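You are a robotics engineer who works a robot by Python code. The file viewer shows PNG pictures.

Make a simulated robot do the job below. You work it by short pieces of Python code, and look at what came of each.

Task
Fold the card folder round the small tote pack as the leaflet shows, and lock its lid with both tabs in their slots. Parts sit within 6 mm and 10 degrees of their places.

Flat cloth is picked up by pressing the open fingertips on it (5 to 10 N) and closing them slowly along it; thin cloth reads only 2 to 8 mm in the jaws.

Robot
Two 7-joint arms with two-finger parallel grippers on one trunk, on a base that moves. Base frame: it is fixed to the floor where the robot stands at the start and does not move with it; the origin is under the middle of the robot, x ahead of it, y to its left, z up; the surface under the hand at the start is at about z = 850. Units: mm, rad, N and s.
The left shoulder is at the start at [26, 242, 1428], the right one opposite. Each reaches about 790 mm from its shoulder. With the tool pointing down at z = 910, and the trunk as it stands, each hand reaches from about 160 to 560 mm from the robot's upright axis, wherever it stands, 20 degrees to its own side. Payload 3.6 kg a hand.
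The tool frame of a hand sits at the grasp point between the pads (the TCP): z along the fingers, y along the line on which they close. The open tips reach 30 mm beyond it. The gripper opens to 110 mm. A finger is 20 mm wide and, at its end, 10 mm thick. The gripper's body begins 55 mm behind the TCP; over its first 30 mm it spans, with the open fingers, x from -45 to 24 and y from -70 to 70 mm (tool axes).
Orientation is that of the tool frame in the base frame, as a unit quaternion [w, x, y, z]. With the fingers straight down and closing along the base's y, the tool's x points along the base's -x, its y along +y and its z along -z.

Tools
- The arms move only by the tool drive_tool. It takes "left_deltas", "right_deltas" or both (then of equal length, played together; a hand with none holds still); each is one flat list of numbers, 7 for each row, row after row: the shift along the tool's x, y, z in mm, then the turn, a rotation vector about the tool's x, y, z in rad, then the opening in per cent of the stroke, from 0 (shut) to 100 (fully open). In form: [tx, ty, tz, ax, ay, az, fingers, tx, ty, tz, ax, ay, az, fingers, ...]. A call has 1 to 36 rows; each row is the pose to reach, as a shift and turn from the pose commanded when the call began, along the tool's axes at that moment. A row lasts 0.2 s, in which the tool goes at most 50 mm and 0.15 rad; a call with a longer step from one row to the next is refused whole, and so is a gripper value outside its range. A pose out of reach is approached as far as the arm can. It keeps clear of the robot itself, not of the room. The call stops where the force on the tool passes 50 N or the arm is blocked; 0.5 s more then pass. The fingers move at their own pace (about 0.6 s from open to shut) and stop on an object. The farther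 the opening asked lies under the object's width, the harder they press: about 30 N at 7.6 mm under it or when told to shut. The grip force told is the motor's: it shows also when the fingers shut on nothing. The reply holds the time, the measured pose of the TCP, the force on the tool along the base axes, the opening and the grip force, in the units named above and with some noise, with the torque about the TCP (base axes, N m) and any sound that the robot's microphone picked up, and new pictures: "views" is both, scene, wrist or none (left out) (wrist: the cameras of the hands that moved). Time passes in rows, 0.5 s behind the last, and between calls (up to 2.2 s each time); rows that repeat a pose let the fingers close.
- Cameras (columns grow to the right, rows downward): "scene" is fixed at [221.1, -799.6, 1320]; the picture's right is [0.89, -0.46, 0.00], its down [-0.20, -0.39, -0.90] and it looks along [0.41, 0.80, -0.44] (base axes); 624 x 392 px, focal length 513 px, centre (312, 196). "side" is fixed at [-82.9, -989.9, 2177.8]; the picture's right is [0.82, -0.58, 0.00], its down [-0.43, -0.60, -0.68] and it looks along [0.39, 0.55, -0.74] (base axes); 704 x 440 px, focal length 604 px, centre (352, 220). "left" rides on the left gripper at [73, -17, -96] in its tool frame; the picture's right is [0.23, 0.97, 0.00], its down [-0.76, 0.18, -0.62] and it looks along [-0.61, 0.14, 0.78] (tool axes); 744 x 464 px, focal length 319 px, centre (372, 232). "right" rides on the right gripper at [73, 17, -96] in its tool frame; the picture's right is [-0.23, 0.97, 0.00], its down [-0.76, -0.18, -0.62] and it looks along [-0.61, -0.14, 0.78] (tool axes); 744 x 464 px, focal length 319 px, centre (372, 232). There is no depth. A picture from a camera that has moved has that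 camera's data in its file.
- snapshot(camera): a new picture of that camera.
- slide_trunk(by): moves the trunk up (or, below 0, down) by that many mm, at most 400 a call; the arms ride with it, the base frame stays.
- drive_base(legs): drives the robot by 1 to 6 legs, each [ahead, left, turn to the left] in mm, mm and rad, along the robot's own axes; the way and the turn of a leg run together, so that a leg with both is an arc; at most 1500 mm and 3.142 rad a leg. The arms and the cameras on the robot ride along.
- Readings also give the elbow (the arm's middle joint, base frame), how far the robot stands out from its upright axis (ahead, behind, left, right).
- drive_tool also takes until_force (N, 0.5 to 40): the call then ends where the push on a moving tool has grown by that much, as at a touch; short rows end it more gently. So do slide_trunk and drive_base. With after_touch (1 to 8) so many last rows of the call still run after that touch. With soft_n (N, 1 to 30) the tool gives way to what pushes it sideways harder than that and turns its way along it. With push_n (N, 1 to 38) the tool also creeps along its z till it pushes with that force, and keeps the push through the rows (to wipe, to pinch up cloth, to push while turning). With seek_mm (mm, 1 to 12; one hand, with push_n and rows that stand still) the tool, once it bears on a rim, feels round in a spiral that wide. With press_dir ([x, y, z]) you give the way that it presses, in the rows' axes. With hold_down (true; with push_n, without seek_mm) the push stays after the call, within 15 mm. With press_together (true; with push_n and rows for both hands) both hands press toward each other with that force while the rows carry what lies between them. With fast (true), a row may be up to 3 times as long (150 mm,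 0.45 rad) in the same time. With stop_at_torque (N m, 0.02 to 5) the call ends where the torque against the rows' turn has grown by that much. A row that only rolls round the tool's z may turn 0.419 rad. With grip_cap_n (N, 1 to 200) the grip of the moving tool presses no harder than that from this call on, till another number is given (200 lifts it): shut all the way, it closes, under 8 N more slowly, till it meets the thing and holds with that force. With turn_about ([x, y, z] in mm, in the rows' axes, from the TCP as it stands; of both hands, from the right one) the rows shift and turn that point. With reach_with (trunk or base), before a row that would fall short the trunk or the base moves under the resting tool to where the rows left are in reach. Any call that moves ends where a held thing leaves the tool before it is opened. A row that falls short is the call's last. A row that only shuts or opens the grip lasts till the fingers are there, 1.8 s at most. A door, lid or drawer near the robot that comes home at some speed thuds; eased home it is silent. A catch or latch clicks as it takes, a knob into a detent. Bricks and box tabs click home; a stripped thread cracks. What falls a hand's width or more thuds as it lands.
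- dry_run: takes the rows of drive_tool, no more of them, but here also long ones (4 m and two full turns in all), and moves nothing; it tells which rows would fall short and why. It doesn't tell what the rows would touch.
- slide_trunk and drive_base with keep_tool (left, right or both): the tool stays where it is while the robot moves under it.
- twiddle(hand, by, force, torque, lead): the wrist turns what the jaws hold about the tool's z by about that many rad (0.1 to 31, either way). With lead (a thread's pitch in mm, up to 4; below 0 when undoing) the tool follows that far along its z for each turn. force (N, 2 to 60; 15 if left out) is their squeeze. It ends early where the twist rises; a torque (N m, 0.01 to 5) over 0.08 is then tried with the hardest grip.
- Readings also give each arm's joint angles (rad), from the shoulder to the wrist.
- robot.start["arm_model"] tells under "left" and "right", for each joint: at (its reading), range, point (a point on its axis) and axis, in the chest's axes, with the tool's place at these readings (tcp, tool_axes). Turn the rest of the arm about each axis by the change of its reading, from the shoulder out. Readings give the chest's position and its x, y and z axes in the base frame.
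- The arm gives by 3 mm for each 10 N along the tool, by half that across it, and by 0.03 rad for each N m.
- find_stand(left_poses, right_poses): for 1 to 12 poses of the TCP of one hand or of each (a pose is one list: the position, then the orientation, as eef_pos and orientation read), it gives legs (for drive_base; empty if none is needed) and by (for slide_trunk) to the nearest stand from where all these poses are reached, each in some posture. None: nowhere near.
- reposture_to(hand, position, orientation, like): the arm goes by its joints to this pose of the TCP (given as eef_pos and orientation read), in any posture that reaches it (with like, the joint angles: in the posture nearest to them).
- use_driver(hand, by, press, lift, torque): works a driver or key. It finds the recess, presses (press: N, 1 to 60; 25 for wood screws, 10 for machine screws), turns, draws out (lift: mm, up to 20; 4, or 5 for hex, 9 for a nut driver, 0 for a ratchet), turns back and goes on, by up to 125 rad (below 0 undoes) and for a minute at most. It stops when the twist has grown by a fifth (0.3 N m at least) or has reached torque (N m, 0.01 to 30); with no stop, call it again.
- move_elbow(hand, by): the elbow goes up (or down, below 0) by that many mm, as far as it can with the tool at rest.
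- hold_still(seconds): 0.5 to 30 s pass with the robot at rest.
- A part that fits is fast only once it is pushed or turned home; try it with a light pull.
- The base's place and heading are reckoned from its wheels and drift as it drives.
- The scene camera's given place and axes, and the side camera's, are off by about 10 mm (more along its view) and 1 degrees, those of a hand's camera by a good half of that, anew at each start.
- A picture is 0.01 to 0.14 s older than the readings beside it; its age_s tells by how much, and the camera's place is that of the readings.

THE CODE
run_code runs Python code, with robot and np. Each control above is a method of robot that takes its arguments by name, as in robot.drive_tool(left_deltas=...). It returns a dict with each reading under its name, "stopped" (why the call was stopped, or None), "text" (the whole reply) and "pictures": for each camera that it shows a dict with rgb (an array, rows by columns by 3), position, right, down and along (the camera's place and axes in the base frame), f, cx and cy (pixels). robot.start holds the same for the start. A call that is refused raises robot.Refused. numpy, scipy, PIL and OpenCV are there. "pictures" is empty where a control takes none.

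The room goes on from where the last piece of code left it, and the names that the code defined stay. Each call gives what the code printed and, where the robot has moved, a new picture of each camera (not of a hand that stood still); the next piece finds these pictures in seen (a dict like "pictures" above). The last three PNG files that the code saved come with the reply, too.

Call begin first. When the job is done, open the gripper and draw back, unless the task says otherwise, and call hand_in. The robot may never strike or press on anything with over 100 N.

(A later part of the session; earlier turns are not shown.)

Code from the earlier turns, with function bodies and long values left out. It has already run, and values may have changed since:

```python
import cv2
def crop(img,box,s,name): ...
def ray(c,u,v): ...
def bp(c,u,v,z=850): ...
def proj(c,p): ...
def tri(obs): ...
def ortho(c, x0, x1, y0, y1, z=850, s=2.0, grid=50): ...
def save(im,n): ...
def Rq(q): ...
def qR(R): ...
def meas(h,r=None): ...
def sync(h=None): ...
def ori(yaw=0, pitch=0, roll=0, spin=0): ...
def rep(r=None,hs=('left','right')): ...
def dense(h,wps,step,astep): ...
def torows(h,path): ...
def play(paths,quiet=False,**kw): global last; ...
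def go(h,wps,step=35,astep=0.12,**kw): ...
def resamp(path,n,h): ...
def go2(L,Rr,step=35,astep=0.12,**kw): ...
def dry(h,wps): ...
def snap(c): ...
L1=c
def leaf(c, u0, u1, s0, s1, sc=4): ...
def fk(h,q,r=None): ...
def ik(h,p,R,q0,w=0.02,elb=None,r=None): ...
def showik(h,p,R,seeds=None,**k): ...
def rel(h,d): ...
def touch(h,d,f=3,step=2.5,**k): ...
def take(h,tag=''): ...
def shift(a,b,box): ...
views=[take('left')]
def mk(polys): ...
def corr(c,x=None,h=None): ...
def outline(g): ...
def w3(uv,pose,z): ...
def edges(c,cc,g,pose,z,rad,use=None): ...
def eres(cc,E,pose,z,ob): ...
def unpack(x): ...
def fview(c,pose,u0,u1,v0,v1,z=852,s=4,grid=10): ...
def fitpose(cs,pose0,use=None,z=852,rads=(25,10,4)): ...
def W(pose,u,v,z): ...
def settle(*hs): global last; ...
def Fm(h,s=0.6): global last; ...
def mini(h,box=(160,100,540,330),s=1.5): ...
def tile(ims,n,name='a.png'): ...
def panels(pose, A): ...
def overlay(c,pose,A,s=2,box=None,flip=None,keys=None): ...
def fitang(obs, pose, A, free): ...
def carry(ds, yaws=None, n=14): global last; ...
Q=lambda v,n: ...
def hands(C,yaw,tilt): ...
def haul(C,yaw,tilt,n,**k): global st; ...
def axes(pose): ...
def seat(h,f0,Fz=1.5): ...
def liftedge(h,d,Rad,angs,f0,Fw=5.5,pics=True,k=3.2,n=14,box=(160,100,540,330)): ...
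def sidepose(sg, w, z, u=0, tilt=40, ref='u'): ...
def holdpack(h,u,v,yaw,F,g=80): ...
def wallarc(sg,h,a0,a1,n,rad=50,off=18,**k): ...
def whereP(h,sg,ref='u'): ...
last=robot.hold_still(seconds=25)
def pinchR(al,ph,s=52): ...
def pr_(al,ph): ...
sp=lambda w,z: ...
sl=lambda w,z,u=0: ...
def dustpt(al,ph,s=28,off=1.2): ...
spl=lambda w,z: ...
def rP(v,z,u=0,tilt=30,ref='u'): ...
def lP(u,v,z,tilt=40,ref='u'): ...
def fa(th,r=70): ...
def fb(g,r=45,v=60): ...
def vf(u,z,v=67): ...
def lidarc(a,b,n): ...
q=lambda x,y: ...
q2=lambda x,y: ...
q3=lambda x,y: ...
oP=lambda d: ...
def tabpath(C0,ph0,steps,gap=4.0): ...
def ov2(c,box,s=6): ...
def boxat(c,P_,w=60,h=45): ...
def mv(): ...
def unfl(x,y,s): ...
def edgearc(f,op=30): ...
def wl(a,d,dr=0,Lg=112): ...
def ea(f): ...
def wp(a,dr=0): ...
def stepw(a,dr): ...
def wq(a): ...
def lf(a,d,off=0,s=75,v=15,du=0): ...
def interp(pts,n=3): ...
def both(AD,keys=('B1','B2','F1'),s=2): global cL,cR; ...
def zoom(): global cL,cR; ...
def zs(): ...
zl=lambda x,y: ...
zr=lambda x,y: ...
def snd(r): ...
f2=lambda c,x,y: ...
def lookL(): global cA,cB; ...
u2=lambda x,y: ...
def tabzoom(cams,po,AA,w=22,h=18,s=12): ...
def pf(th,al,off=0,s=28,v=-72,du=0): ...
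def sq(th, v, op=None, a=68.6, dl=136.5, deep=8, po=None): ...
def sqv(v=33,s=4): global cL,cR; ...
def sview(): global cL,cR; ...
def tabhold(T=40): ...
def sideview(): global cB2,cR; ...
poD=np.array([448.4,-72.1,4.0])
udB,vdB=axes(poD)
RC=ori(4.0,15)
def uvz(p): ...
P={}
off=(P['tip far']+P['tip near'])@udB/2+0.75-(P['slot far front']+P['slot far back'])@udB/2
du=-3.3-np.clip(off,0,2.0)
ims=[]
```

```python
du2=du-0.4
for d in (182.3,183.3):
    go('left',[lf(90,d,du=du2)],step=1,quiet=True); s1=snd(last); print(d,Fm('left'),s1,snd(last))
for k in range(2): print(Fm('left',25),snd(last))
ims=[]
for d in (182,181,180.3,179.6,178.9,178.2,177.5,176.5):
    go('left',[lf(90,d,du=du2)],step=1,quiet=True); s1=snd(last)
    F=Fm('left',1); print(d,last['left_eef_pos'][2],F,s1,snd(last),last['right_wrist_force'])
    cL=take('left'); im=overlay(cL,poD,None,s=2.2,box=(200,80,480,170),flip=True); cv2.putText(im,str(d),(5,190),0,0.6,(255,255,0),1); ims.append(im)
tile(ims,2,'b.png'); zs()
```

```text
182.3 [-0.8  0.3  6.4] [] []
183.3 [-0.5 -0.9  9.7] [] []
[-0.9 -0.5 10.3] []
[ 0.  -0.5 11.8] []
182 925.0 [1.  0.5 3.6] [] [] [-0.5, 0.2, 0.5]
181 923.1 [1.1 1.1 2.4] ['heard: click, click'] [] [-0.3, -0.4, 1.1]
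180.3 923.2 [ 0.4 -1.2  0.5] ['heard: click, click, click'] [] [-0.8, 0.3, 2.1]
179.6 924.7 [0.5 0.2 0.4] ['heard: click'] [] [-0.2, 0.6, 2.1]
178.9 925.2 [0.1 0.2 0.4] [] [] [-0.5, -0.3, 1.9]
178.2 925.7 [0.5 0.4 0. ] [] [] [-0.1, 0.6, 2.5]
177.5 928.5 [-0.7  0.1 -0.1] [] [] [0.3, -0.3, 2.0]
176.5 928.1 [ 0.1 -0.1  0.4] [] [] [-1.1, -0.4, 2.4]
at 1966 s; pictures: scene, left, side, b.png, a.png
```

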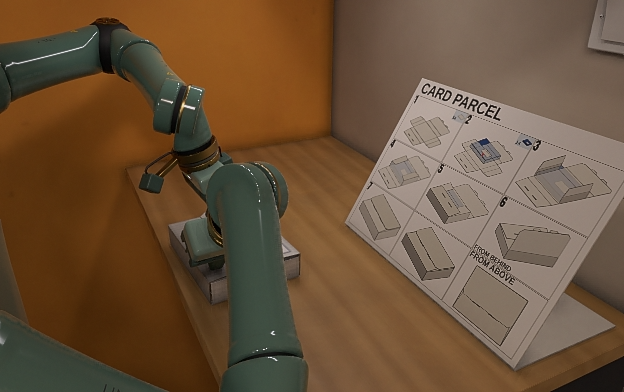

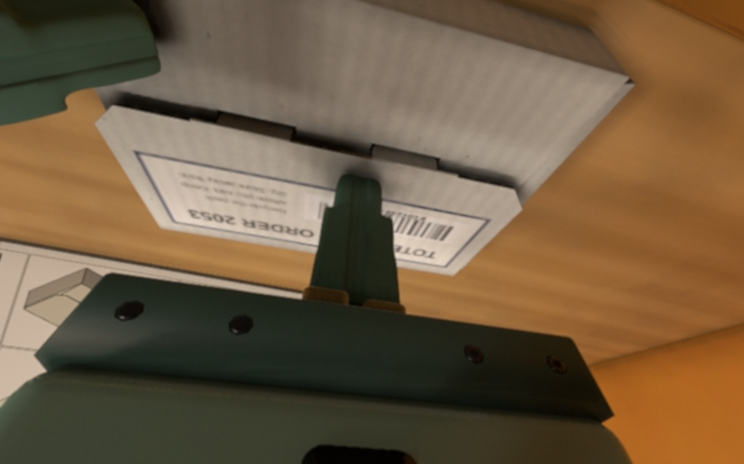

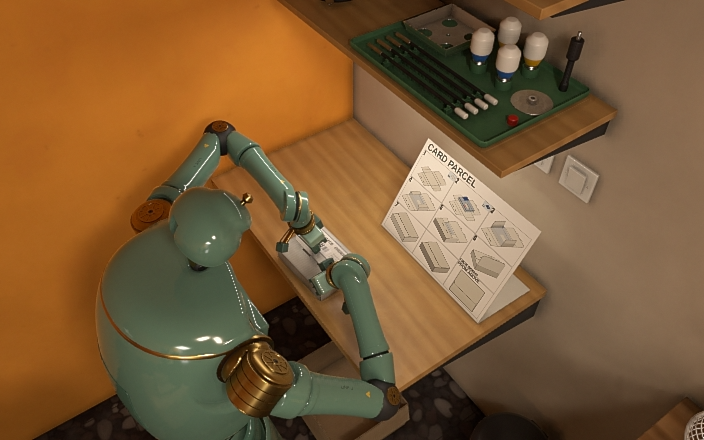

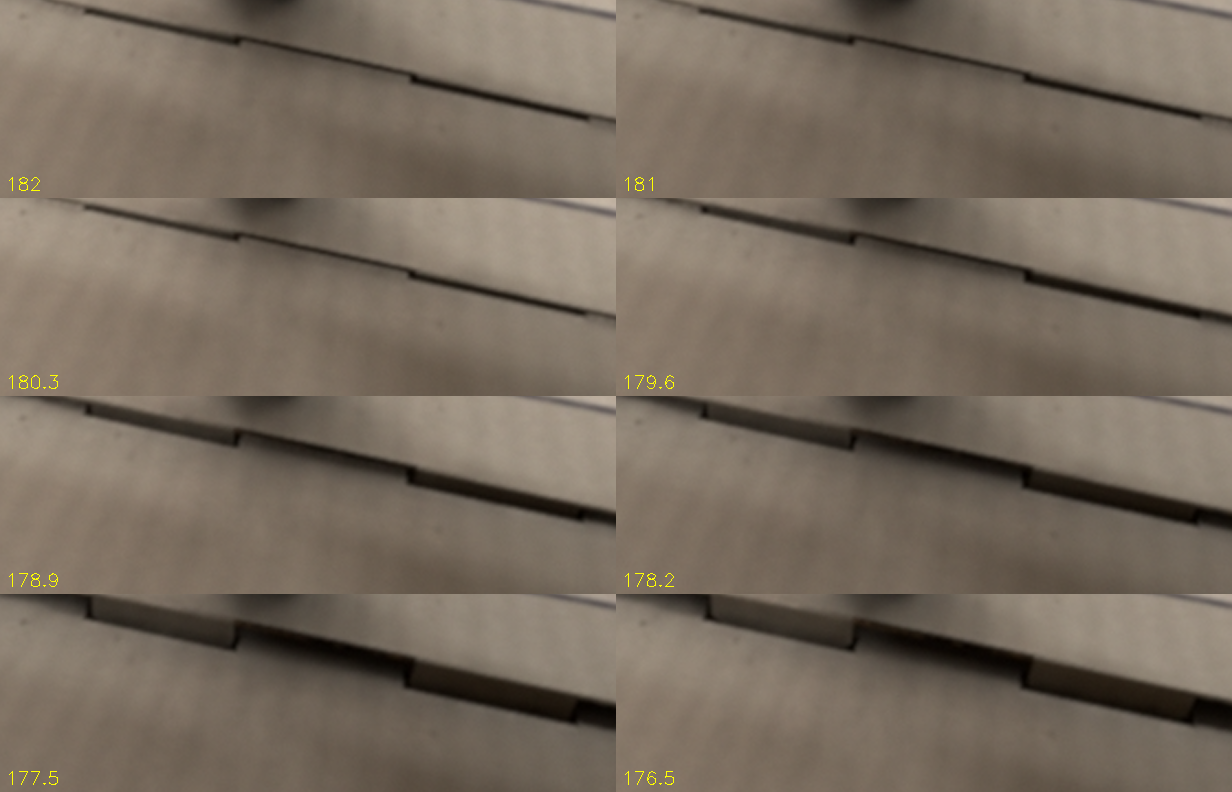

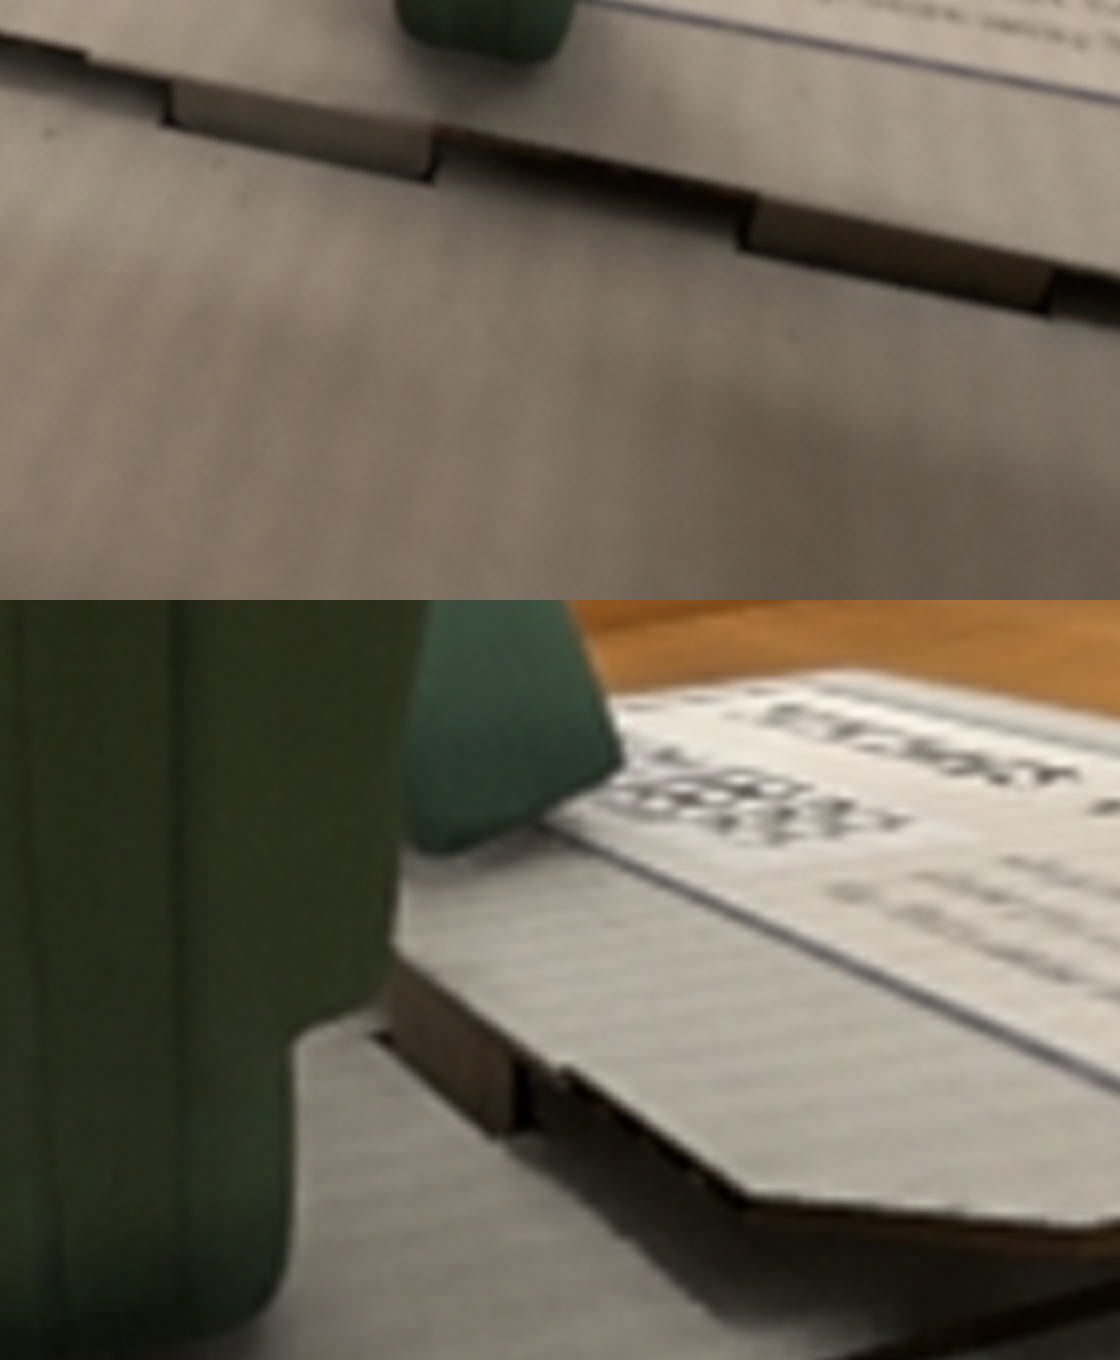

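```python
im=L1['rgb'][::-1,::-1]
save(cv2.resize(im[150:464,100:550],None,fx=3.2,fy=3.2,interpolation=cv2.INTER_CUBIC),'a.png')
ims=[cv2.resize(v['rgb'],(372,232)) for v in views]
for i,x in enumerate(ims): cv2.putText(x,str(i),(5,25),0,0.9,(0,255,0),2)
tile(ims,4,'b.png')
```

```text
at 1966 s; pictures: a.png, b.png
```

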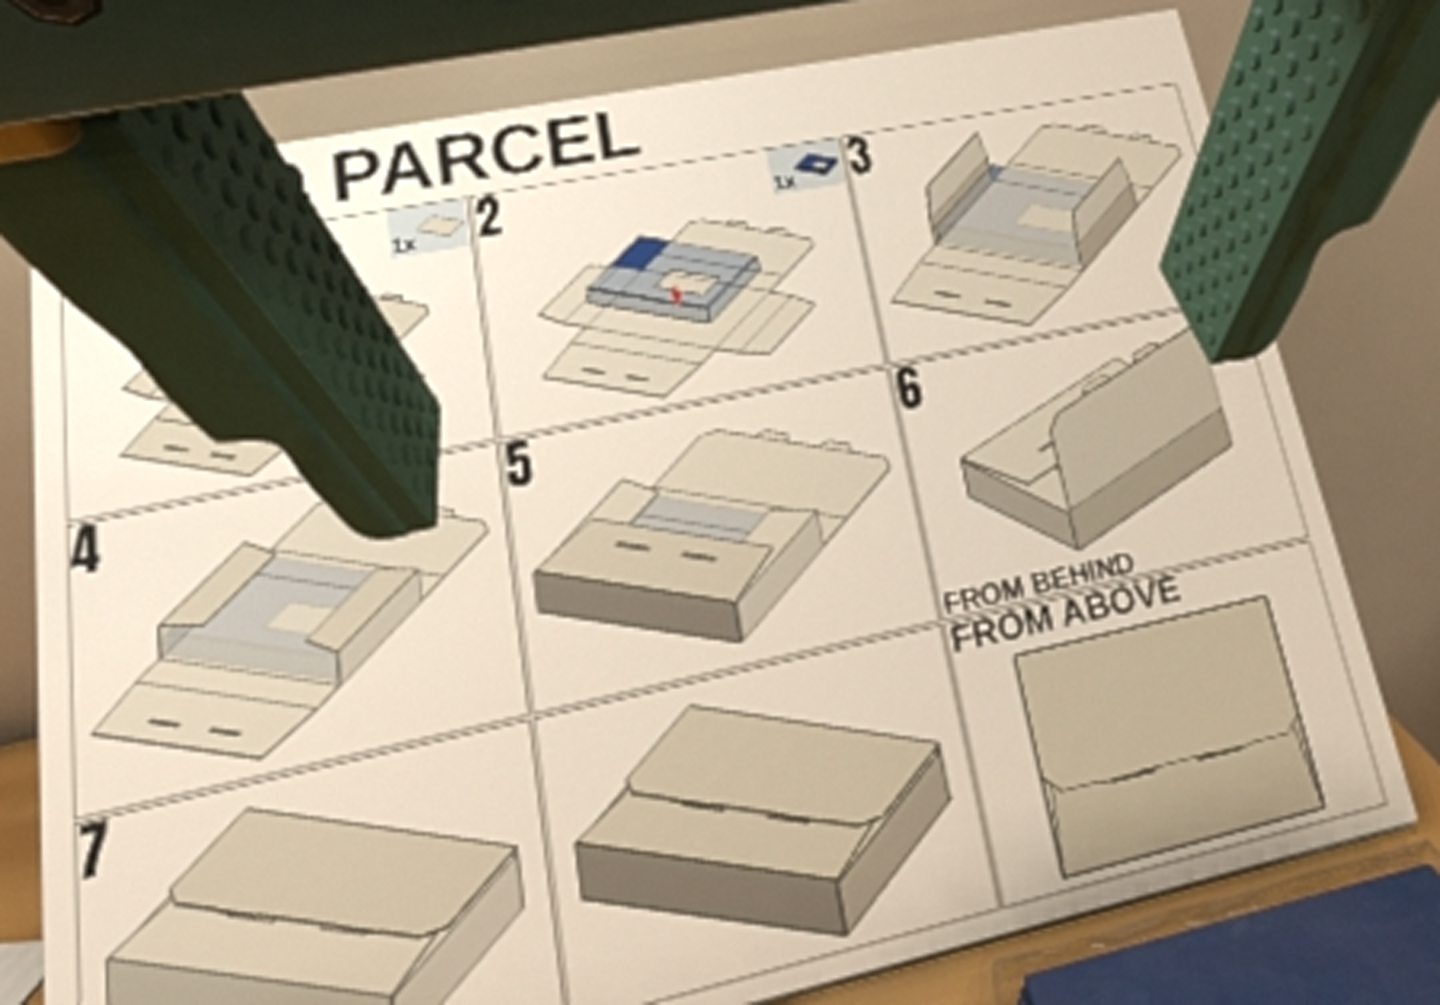

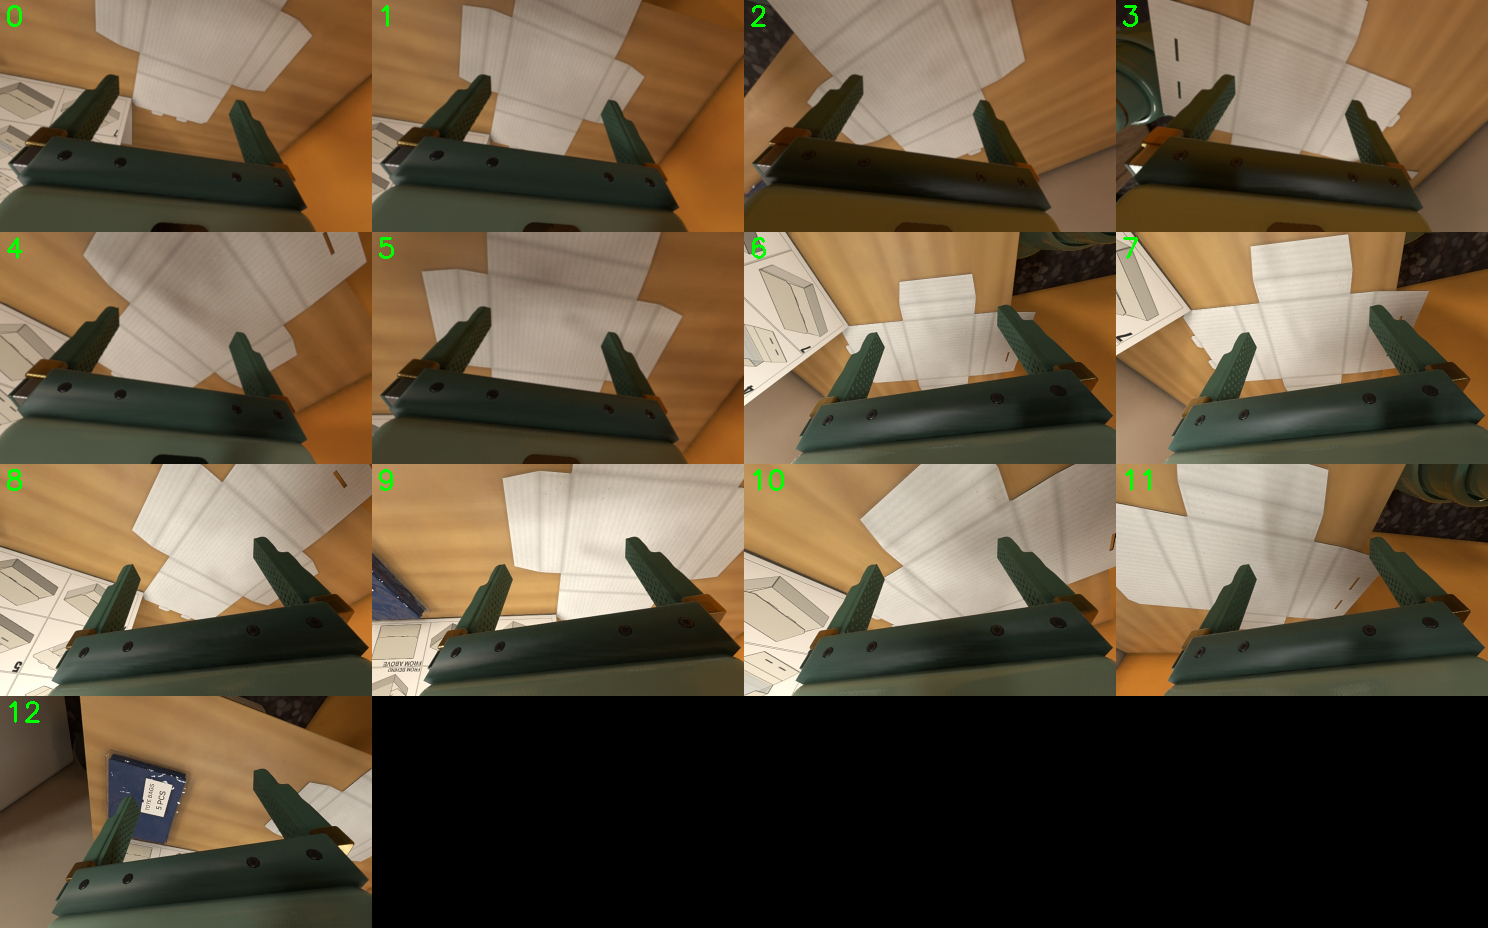

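```python
ims=[]
for d in (175,173.5,172,169):
    go('left',[lf(90,d,du=du2)],step=1,quiet=True); s1=snd(last)
    F=Fm('left',1); print(d,last['left_eef_pos'][2],F,s1,snd(last),last['right_wrist_force'])
    a,b=zoom(); ims.append(cv2.resize(np.vstack([a[:400],b[100:600]]),None,fx=.5,fy=.5))
tile(ims,2)
```

```text
175 931.4 [0.1 0.  1. ] [] [] [-0.3, 0.5, 2.0]
173.5 932.6 [ 0.9 -0.3  0.4] [] [] [-0.4, 0.4, 2.3]
172 933.7 [-0.1 -0.6  0.6] [] [] [0.4, -0.3, 1.9]
169 937.5 [-0.3  0.5  0.5] [] [] [-0.4, 0.2, 2.2]
at 1973 s; pictures: scene, left, side, a.png
```

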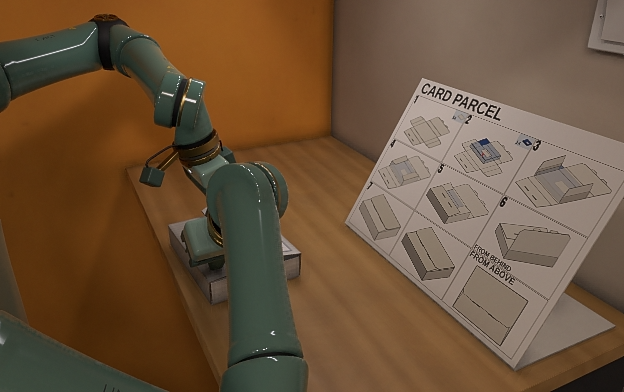

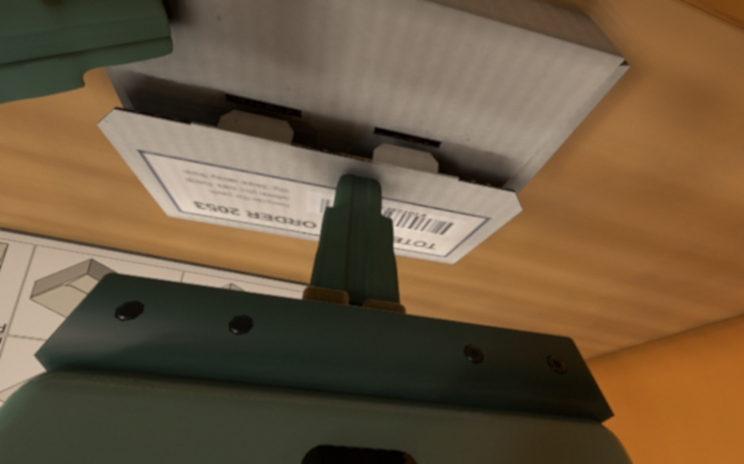

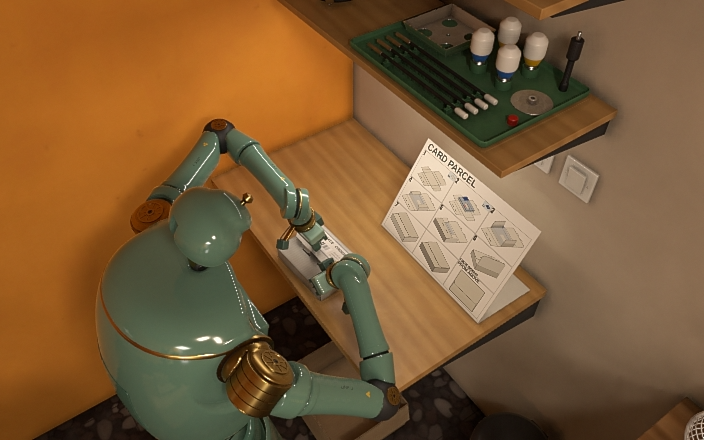

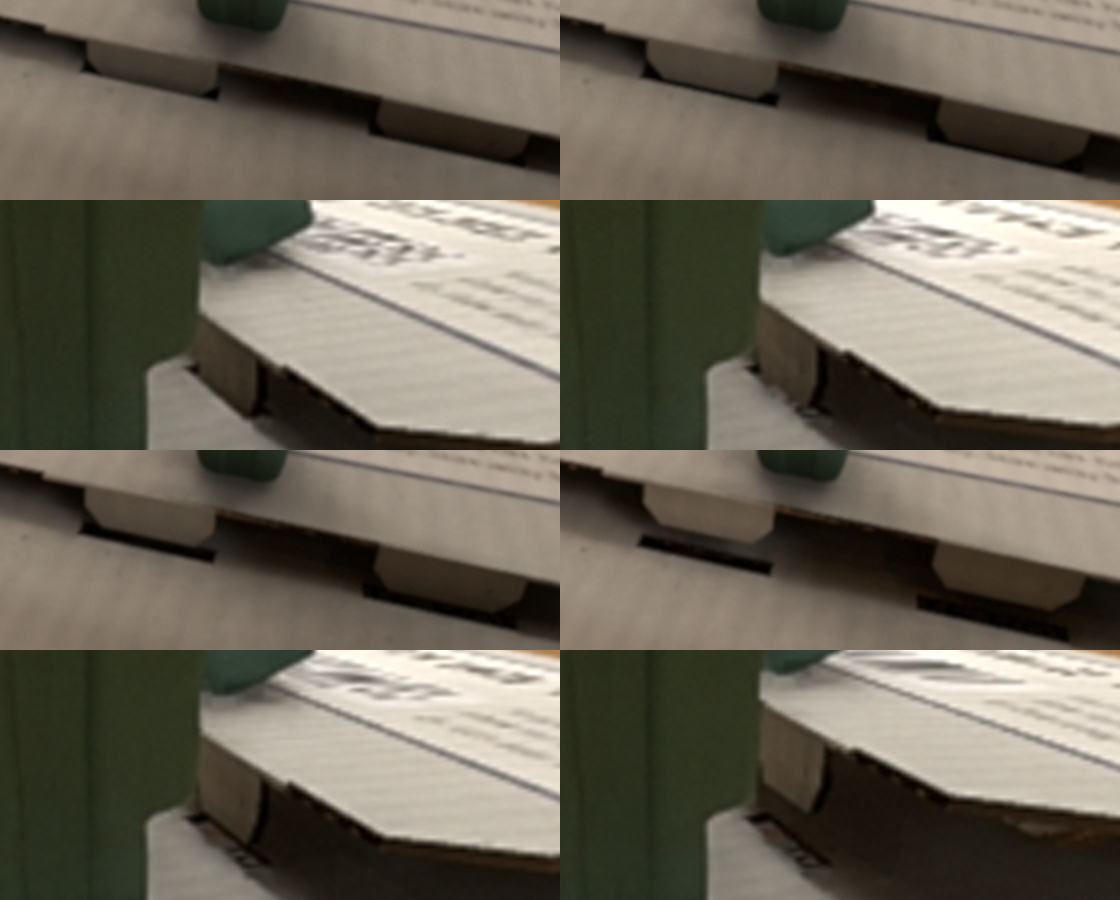

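```python
go('left',[lf(89,d,du=du2) for d in (165,160)]+[lf(85,152,2,du=-3),lf(80,145,6),lf(75,138,15),lf(73,135,35)],step=8,quiet=True)
go('right',[pf(90-18*t,33*t,1+8*t,du=3*(1-t)) for t in np.linspace(0.1,1,6)]+[pf(72,33,25),(*rP(-150,100,-50,40,'l'),0)],step=6,quiet=True)
go('left',[(W(poD,60,90,1030),RC,100)],quiet=True)
cs=snap('scene'); L1.setdefault('hand','right')
# step 6: near bottom corner of the drawn box, and the frame's corners
def l1(x,y): return 744-(100+x/3.2),464-(150+y/3.2)
for n,a,b in [('6 corner',(1078,548),(555,267)),('above corner',(1062,877),(453,308)),('top right',(1175,10),(624+10,143))][:2]:
    print(n,tri([(corr(L1),*l1(*a)),(cs,*b)]))
print(corr(L1)['position'],L1['tcp'][0],L1['tcp'][1].as_matrix().round(2))
save(cv2.resize(cs['rgb'][60:380,330:624],None,fx=3,fy=3,interpolation=cv2.INTER_CUBIC),'a.png')
```

```text
6 corner (array([ 818.8, -408.6,  894.8]), [array([0.7, 2.4]), array([-1.3,  1.9])])
above corner (array([ 695.7, -353.5,  838.5]), [array([ -2.3, -10.3]), array([ 4.6, -4.6])])
Traceback (most recent call last):
  File "code160", line 9, in <module>
    print(corr(L1)['position'],L1['tcp'][0],L1['tcp'][1].as_matrix().round(2))
                               ~~^^^^^^^
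KeyError: 'tcp'
at 1983 s; pictures: scene, right, left, side
```

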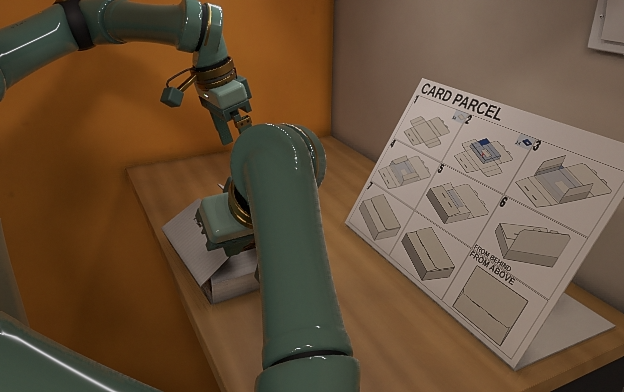

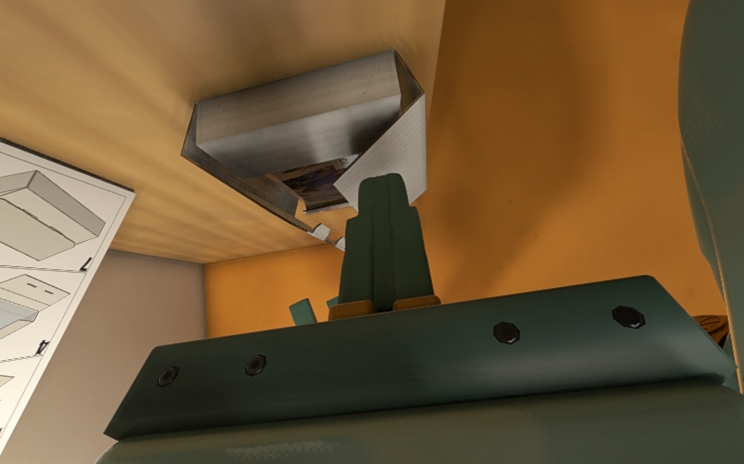

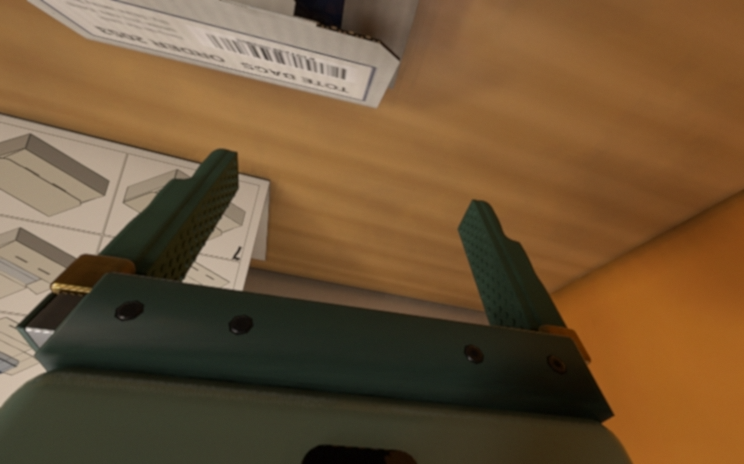

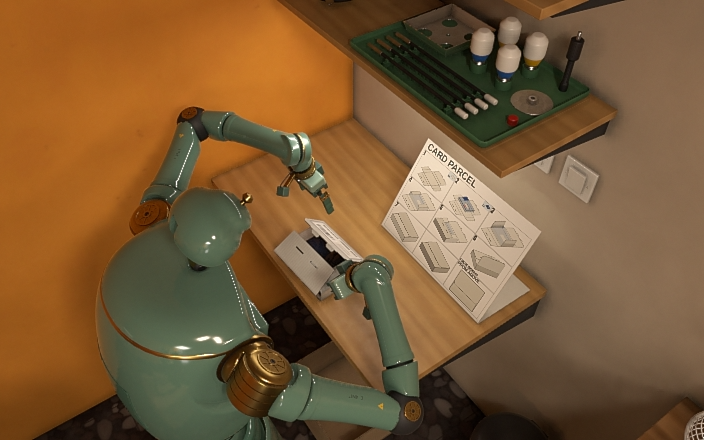

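```python
cs=snap('scene'); cd=snap('side')
BL=tri([(cs,345,223),(cd,381,227)]); BR=tri([(cs,514,368),(cd,480,322)]); TL=tri([(cs,422,78),(cd,429,138)]); print(BL,BR,TL)
print(bp(cs,345,223,850),bp(cs,514,368,850))
n_=np.cross(BR[0]-BL[0],TL[0]-BL[0]); n_/=np.linalg.norm(n_); print(n_)
o,d=ray(cs,535,238); S6=o+d*((BL[0]-o)@n_)/(d@n_); print('step6',S6)
```

```text
(array([680.9, -57.1, 832.7]), [array([ 1.7, -0.5]), array([-1.1,  0.4])]) (array([ 718.5, -454.7,  788.2]), [array([1.4, 0.3]), array([-0.7, -0.1])]) (array([ 840.5,  -51.9, 1095.8]), [array([ 1.7, -0.2]), array([-1.1,  0.1])])
[660.8 -83.4 850. ] [ 659.6 -493.6  850. ]
[-0.8 -0.1  0.5]
step6 [ 798.4 -382.2  938.7]
at 1983 s; pictures: none, as the robot has not moved
```

```python
go('right',[(np.array([470,-330,1010.]),ori(45,35),100),(np.array([600,-400,1010.]),ori(0,35),100)],quiet=True)
robot.hold_still(seconds=1); k1=take('right')
go('right',[(np.array([620,-340,1000.]),ori(0,35),100)],quiet=True)
robot.hold_still(seconds=1); k2=take('right')
save(np.vstack([overlay(k1,poD,None,s=1.5,flip=True),overlay(k2,poD,None,s=1.5,flip=True)]),'a.png')
```

```text
at 1989 s; pictures: scene, right, side, a.png
```

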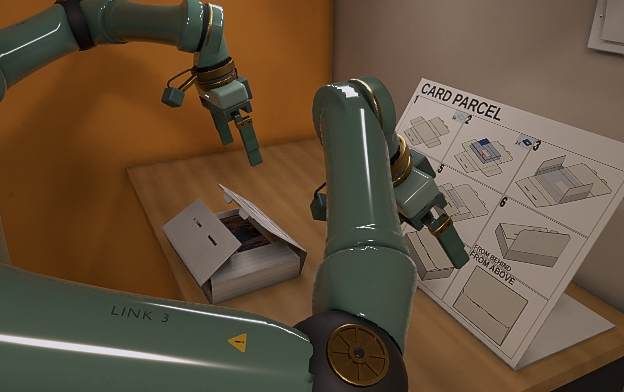

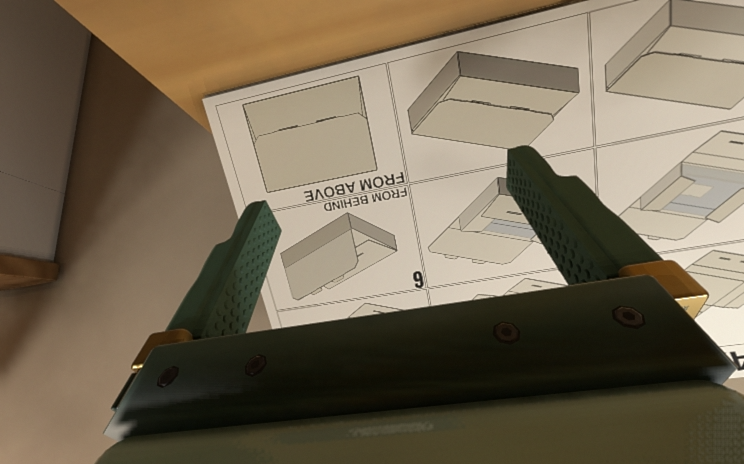

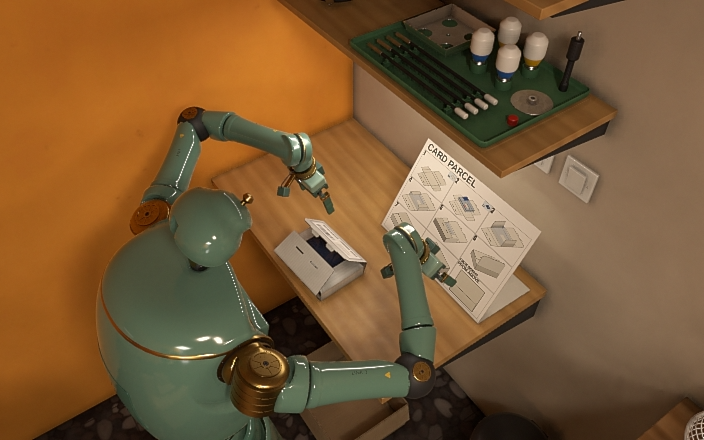

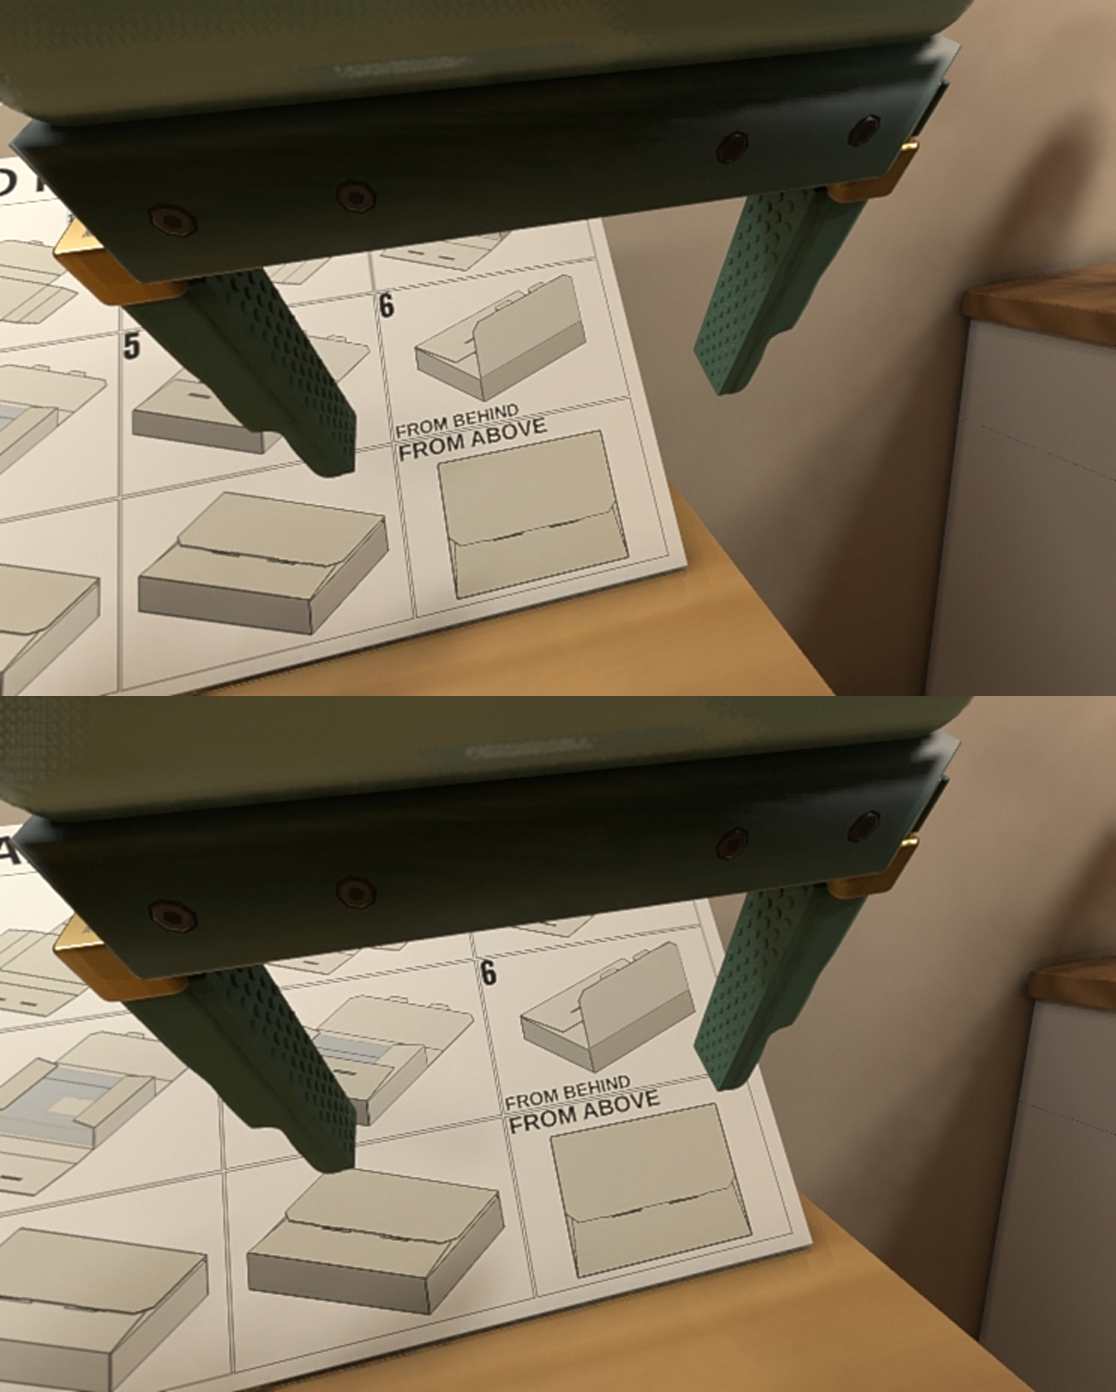

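```python
f15=lambda c,x,y:(corr(c),*unfl(x,y,1.5))
Q={}
for n,a,b in [('6 bottom',(484,402),(594,1073-696)),('6 top',(569,275),(678,941-696)),('6 left',(415,349),(520,1016-696)),('corner',(687,567),(812,1246-696)),('ab',(458,599),(579,1278-696))]:
    Q[n],e=tri([f15(k1,*a),f15(k2,*b)]); print(n,Q[n],e)
Pm=np.array(list(Q.values())); c0=Pm.mean(0); nn=np.linalg.svd(Pm-c0)[2][2]; nn*=-np.sign(nn[0]); print('normal',nn)
tg=(Q['6 top']*2+Q['6 left'])/3
Rk=ori(0,35); tcp=tg+nn*60+np.array([0,0,0])
print('tip clearance',((tcp+Rk.apply([-10,0,30]))-c0)@nn,'body',((tcp+Rk.apply([-45,0,-55]))-c0)@nn,tcp)
go('right',[(tcp+[-15,0,8],Rk,100),(tcp,Rk,100)],step=15,until_force=3)
robot.hold_still(seconds=1)
ks=[take('right') for _ in range(5)]; k3=ks[0]
avg=np.mean([k['rgb'].astype(float) for k in ks],0).astype(np.uint8)
u_,v_=proj(corr(k3),(Q['6 top']+Q['6 left']+Q['6 bottom'])/3); u_,v_=int(u_),int(v_)
save(cv2.resize(avg[max(v_-70,0):v_+70,u_-100:u_+100][::-1,::-1],None,fx=7,fy=7,interpolation=cv2.INTER_LANCZOS4),'a.png')
```

```text
6 bottom [ 731.2 -378.4  949.3] [array([0.1, 0.8]), array([-0.2, -0.8])]
6 top [ 753.2 -439.1 1008.4] [array([0.2, 0.8]), array([-0.2, -0.8])]
6 left [ 748.6 -345.8  981.9] [array([0.3, 1.3]), array([-0.4, -1.3])]
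corner [ 677.5 -468.6  856.3] [array([0.1, 0.6]), array([-0.2, -0.6])]
ab [ 683.5 -349.3  866.6] [array([-0. ,  0.9]), array([-0.1, -0.9])]
normal [-0.9  0.   0.5]
tip clearance 30.080501547003106 body 89.22538767304647 [ 698.5 -405.5 1027.2]
t 1994.7 stopped: None stands [722.0, 272.0, 532.0, 442.0]
  right p [ 696.6 -405.  1030.4] F [ 0.3 -0.5 -0.8] T [-0.01, 0.0, -0.02] w 109.9 0.2 elb [ 370.5 -567.1 1083.9] j [1.49, 0.47, -0.96, 1.36, 1.39, -1.82, 1.24]
at 1996 s; pictures: scene, right, side, a.png
```

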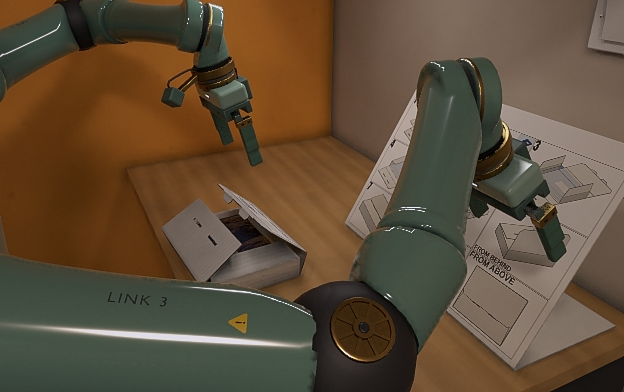

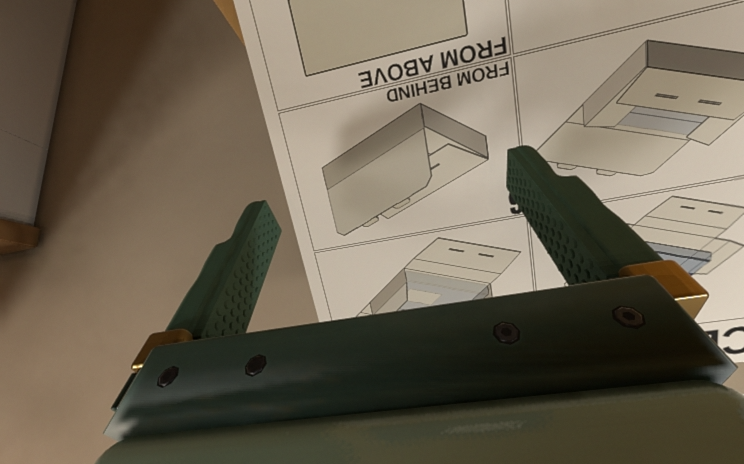

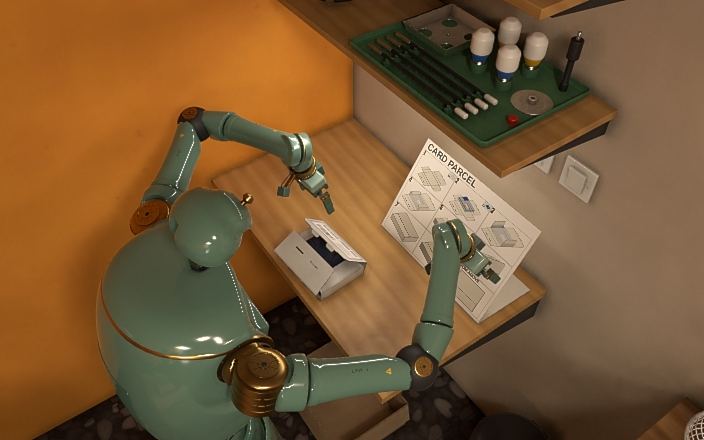

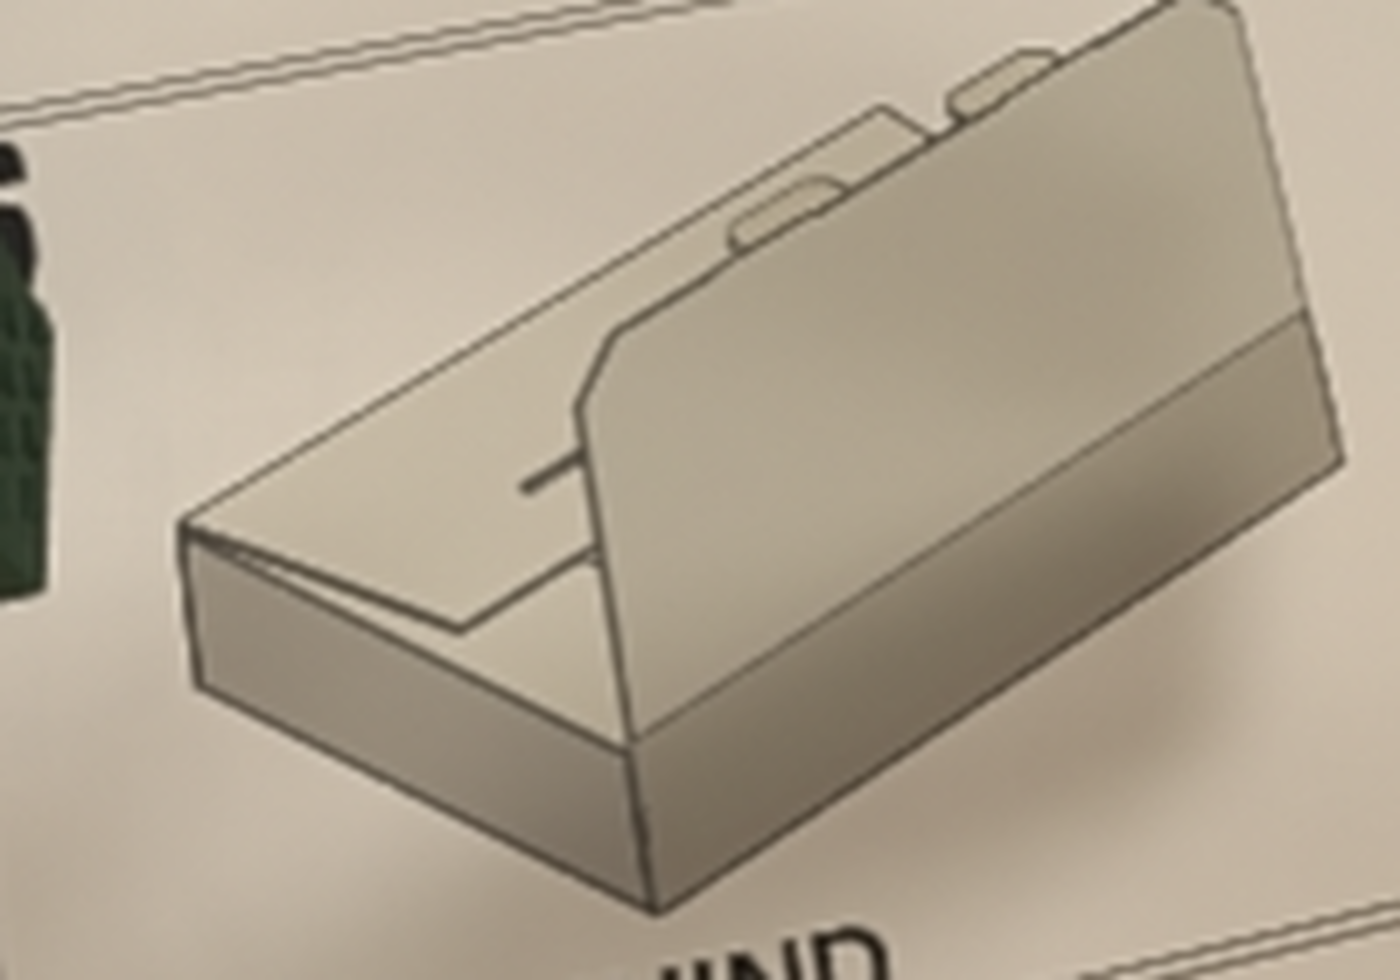

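```python
go('right',[(np.array([600,-390,1030.]),ori(0,35),100),(np.array([470,-330,1010.]),ori(45,35),0),(*rP(-160,95,-50,40,'l'),0)],quiet=True)
go('left',[(W(poD,30,110,995),ori(4-90,30),100),(W(poD,22,100,965),ori(4-90,45),100)],quiet=True)
robot.hold_still(seconds=1)
AD={'L':[80,81],'R':[82,75],'F':[72,75],'B':[71,67,85]}
both(AD,keys=('B','F','base'))
```

```text
at 2005 s; pictures: scene, right, left, side, a.png, b.png
```

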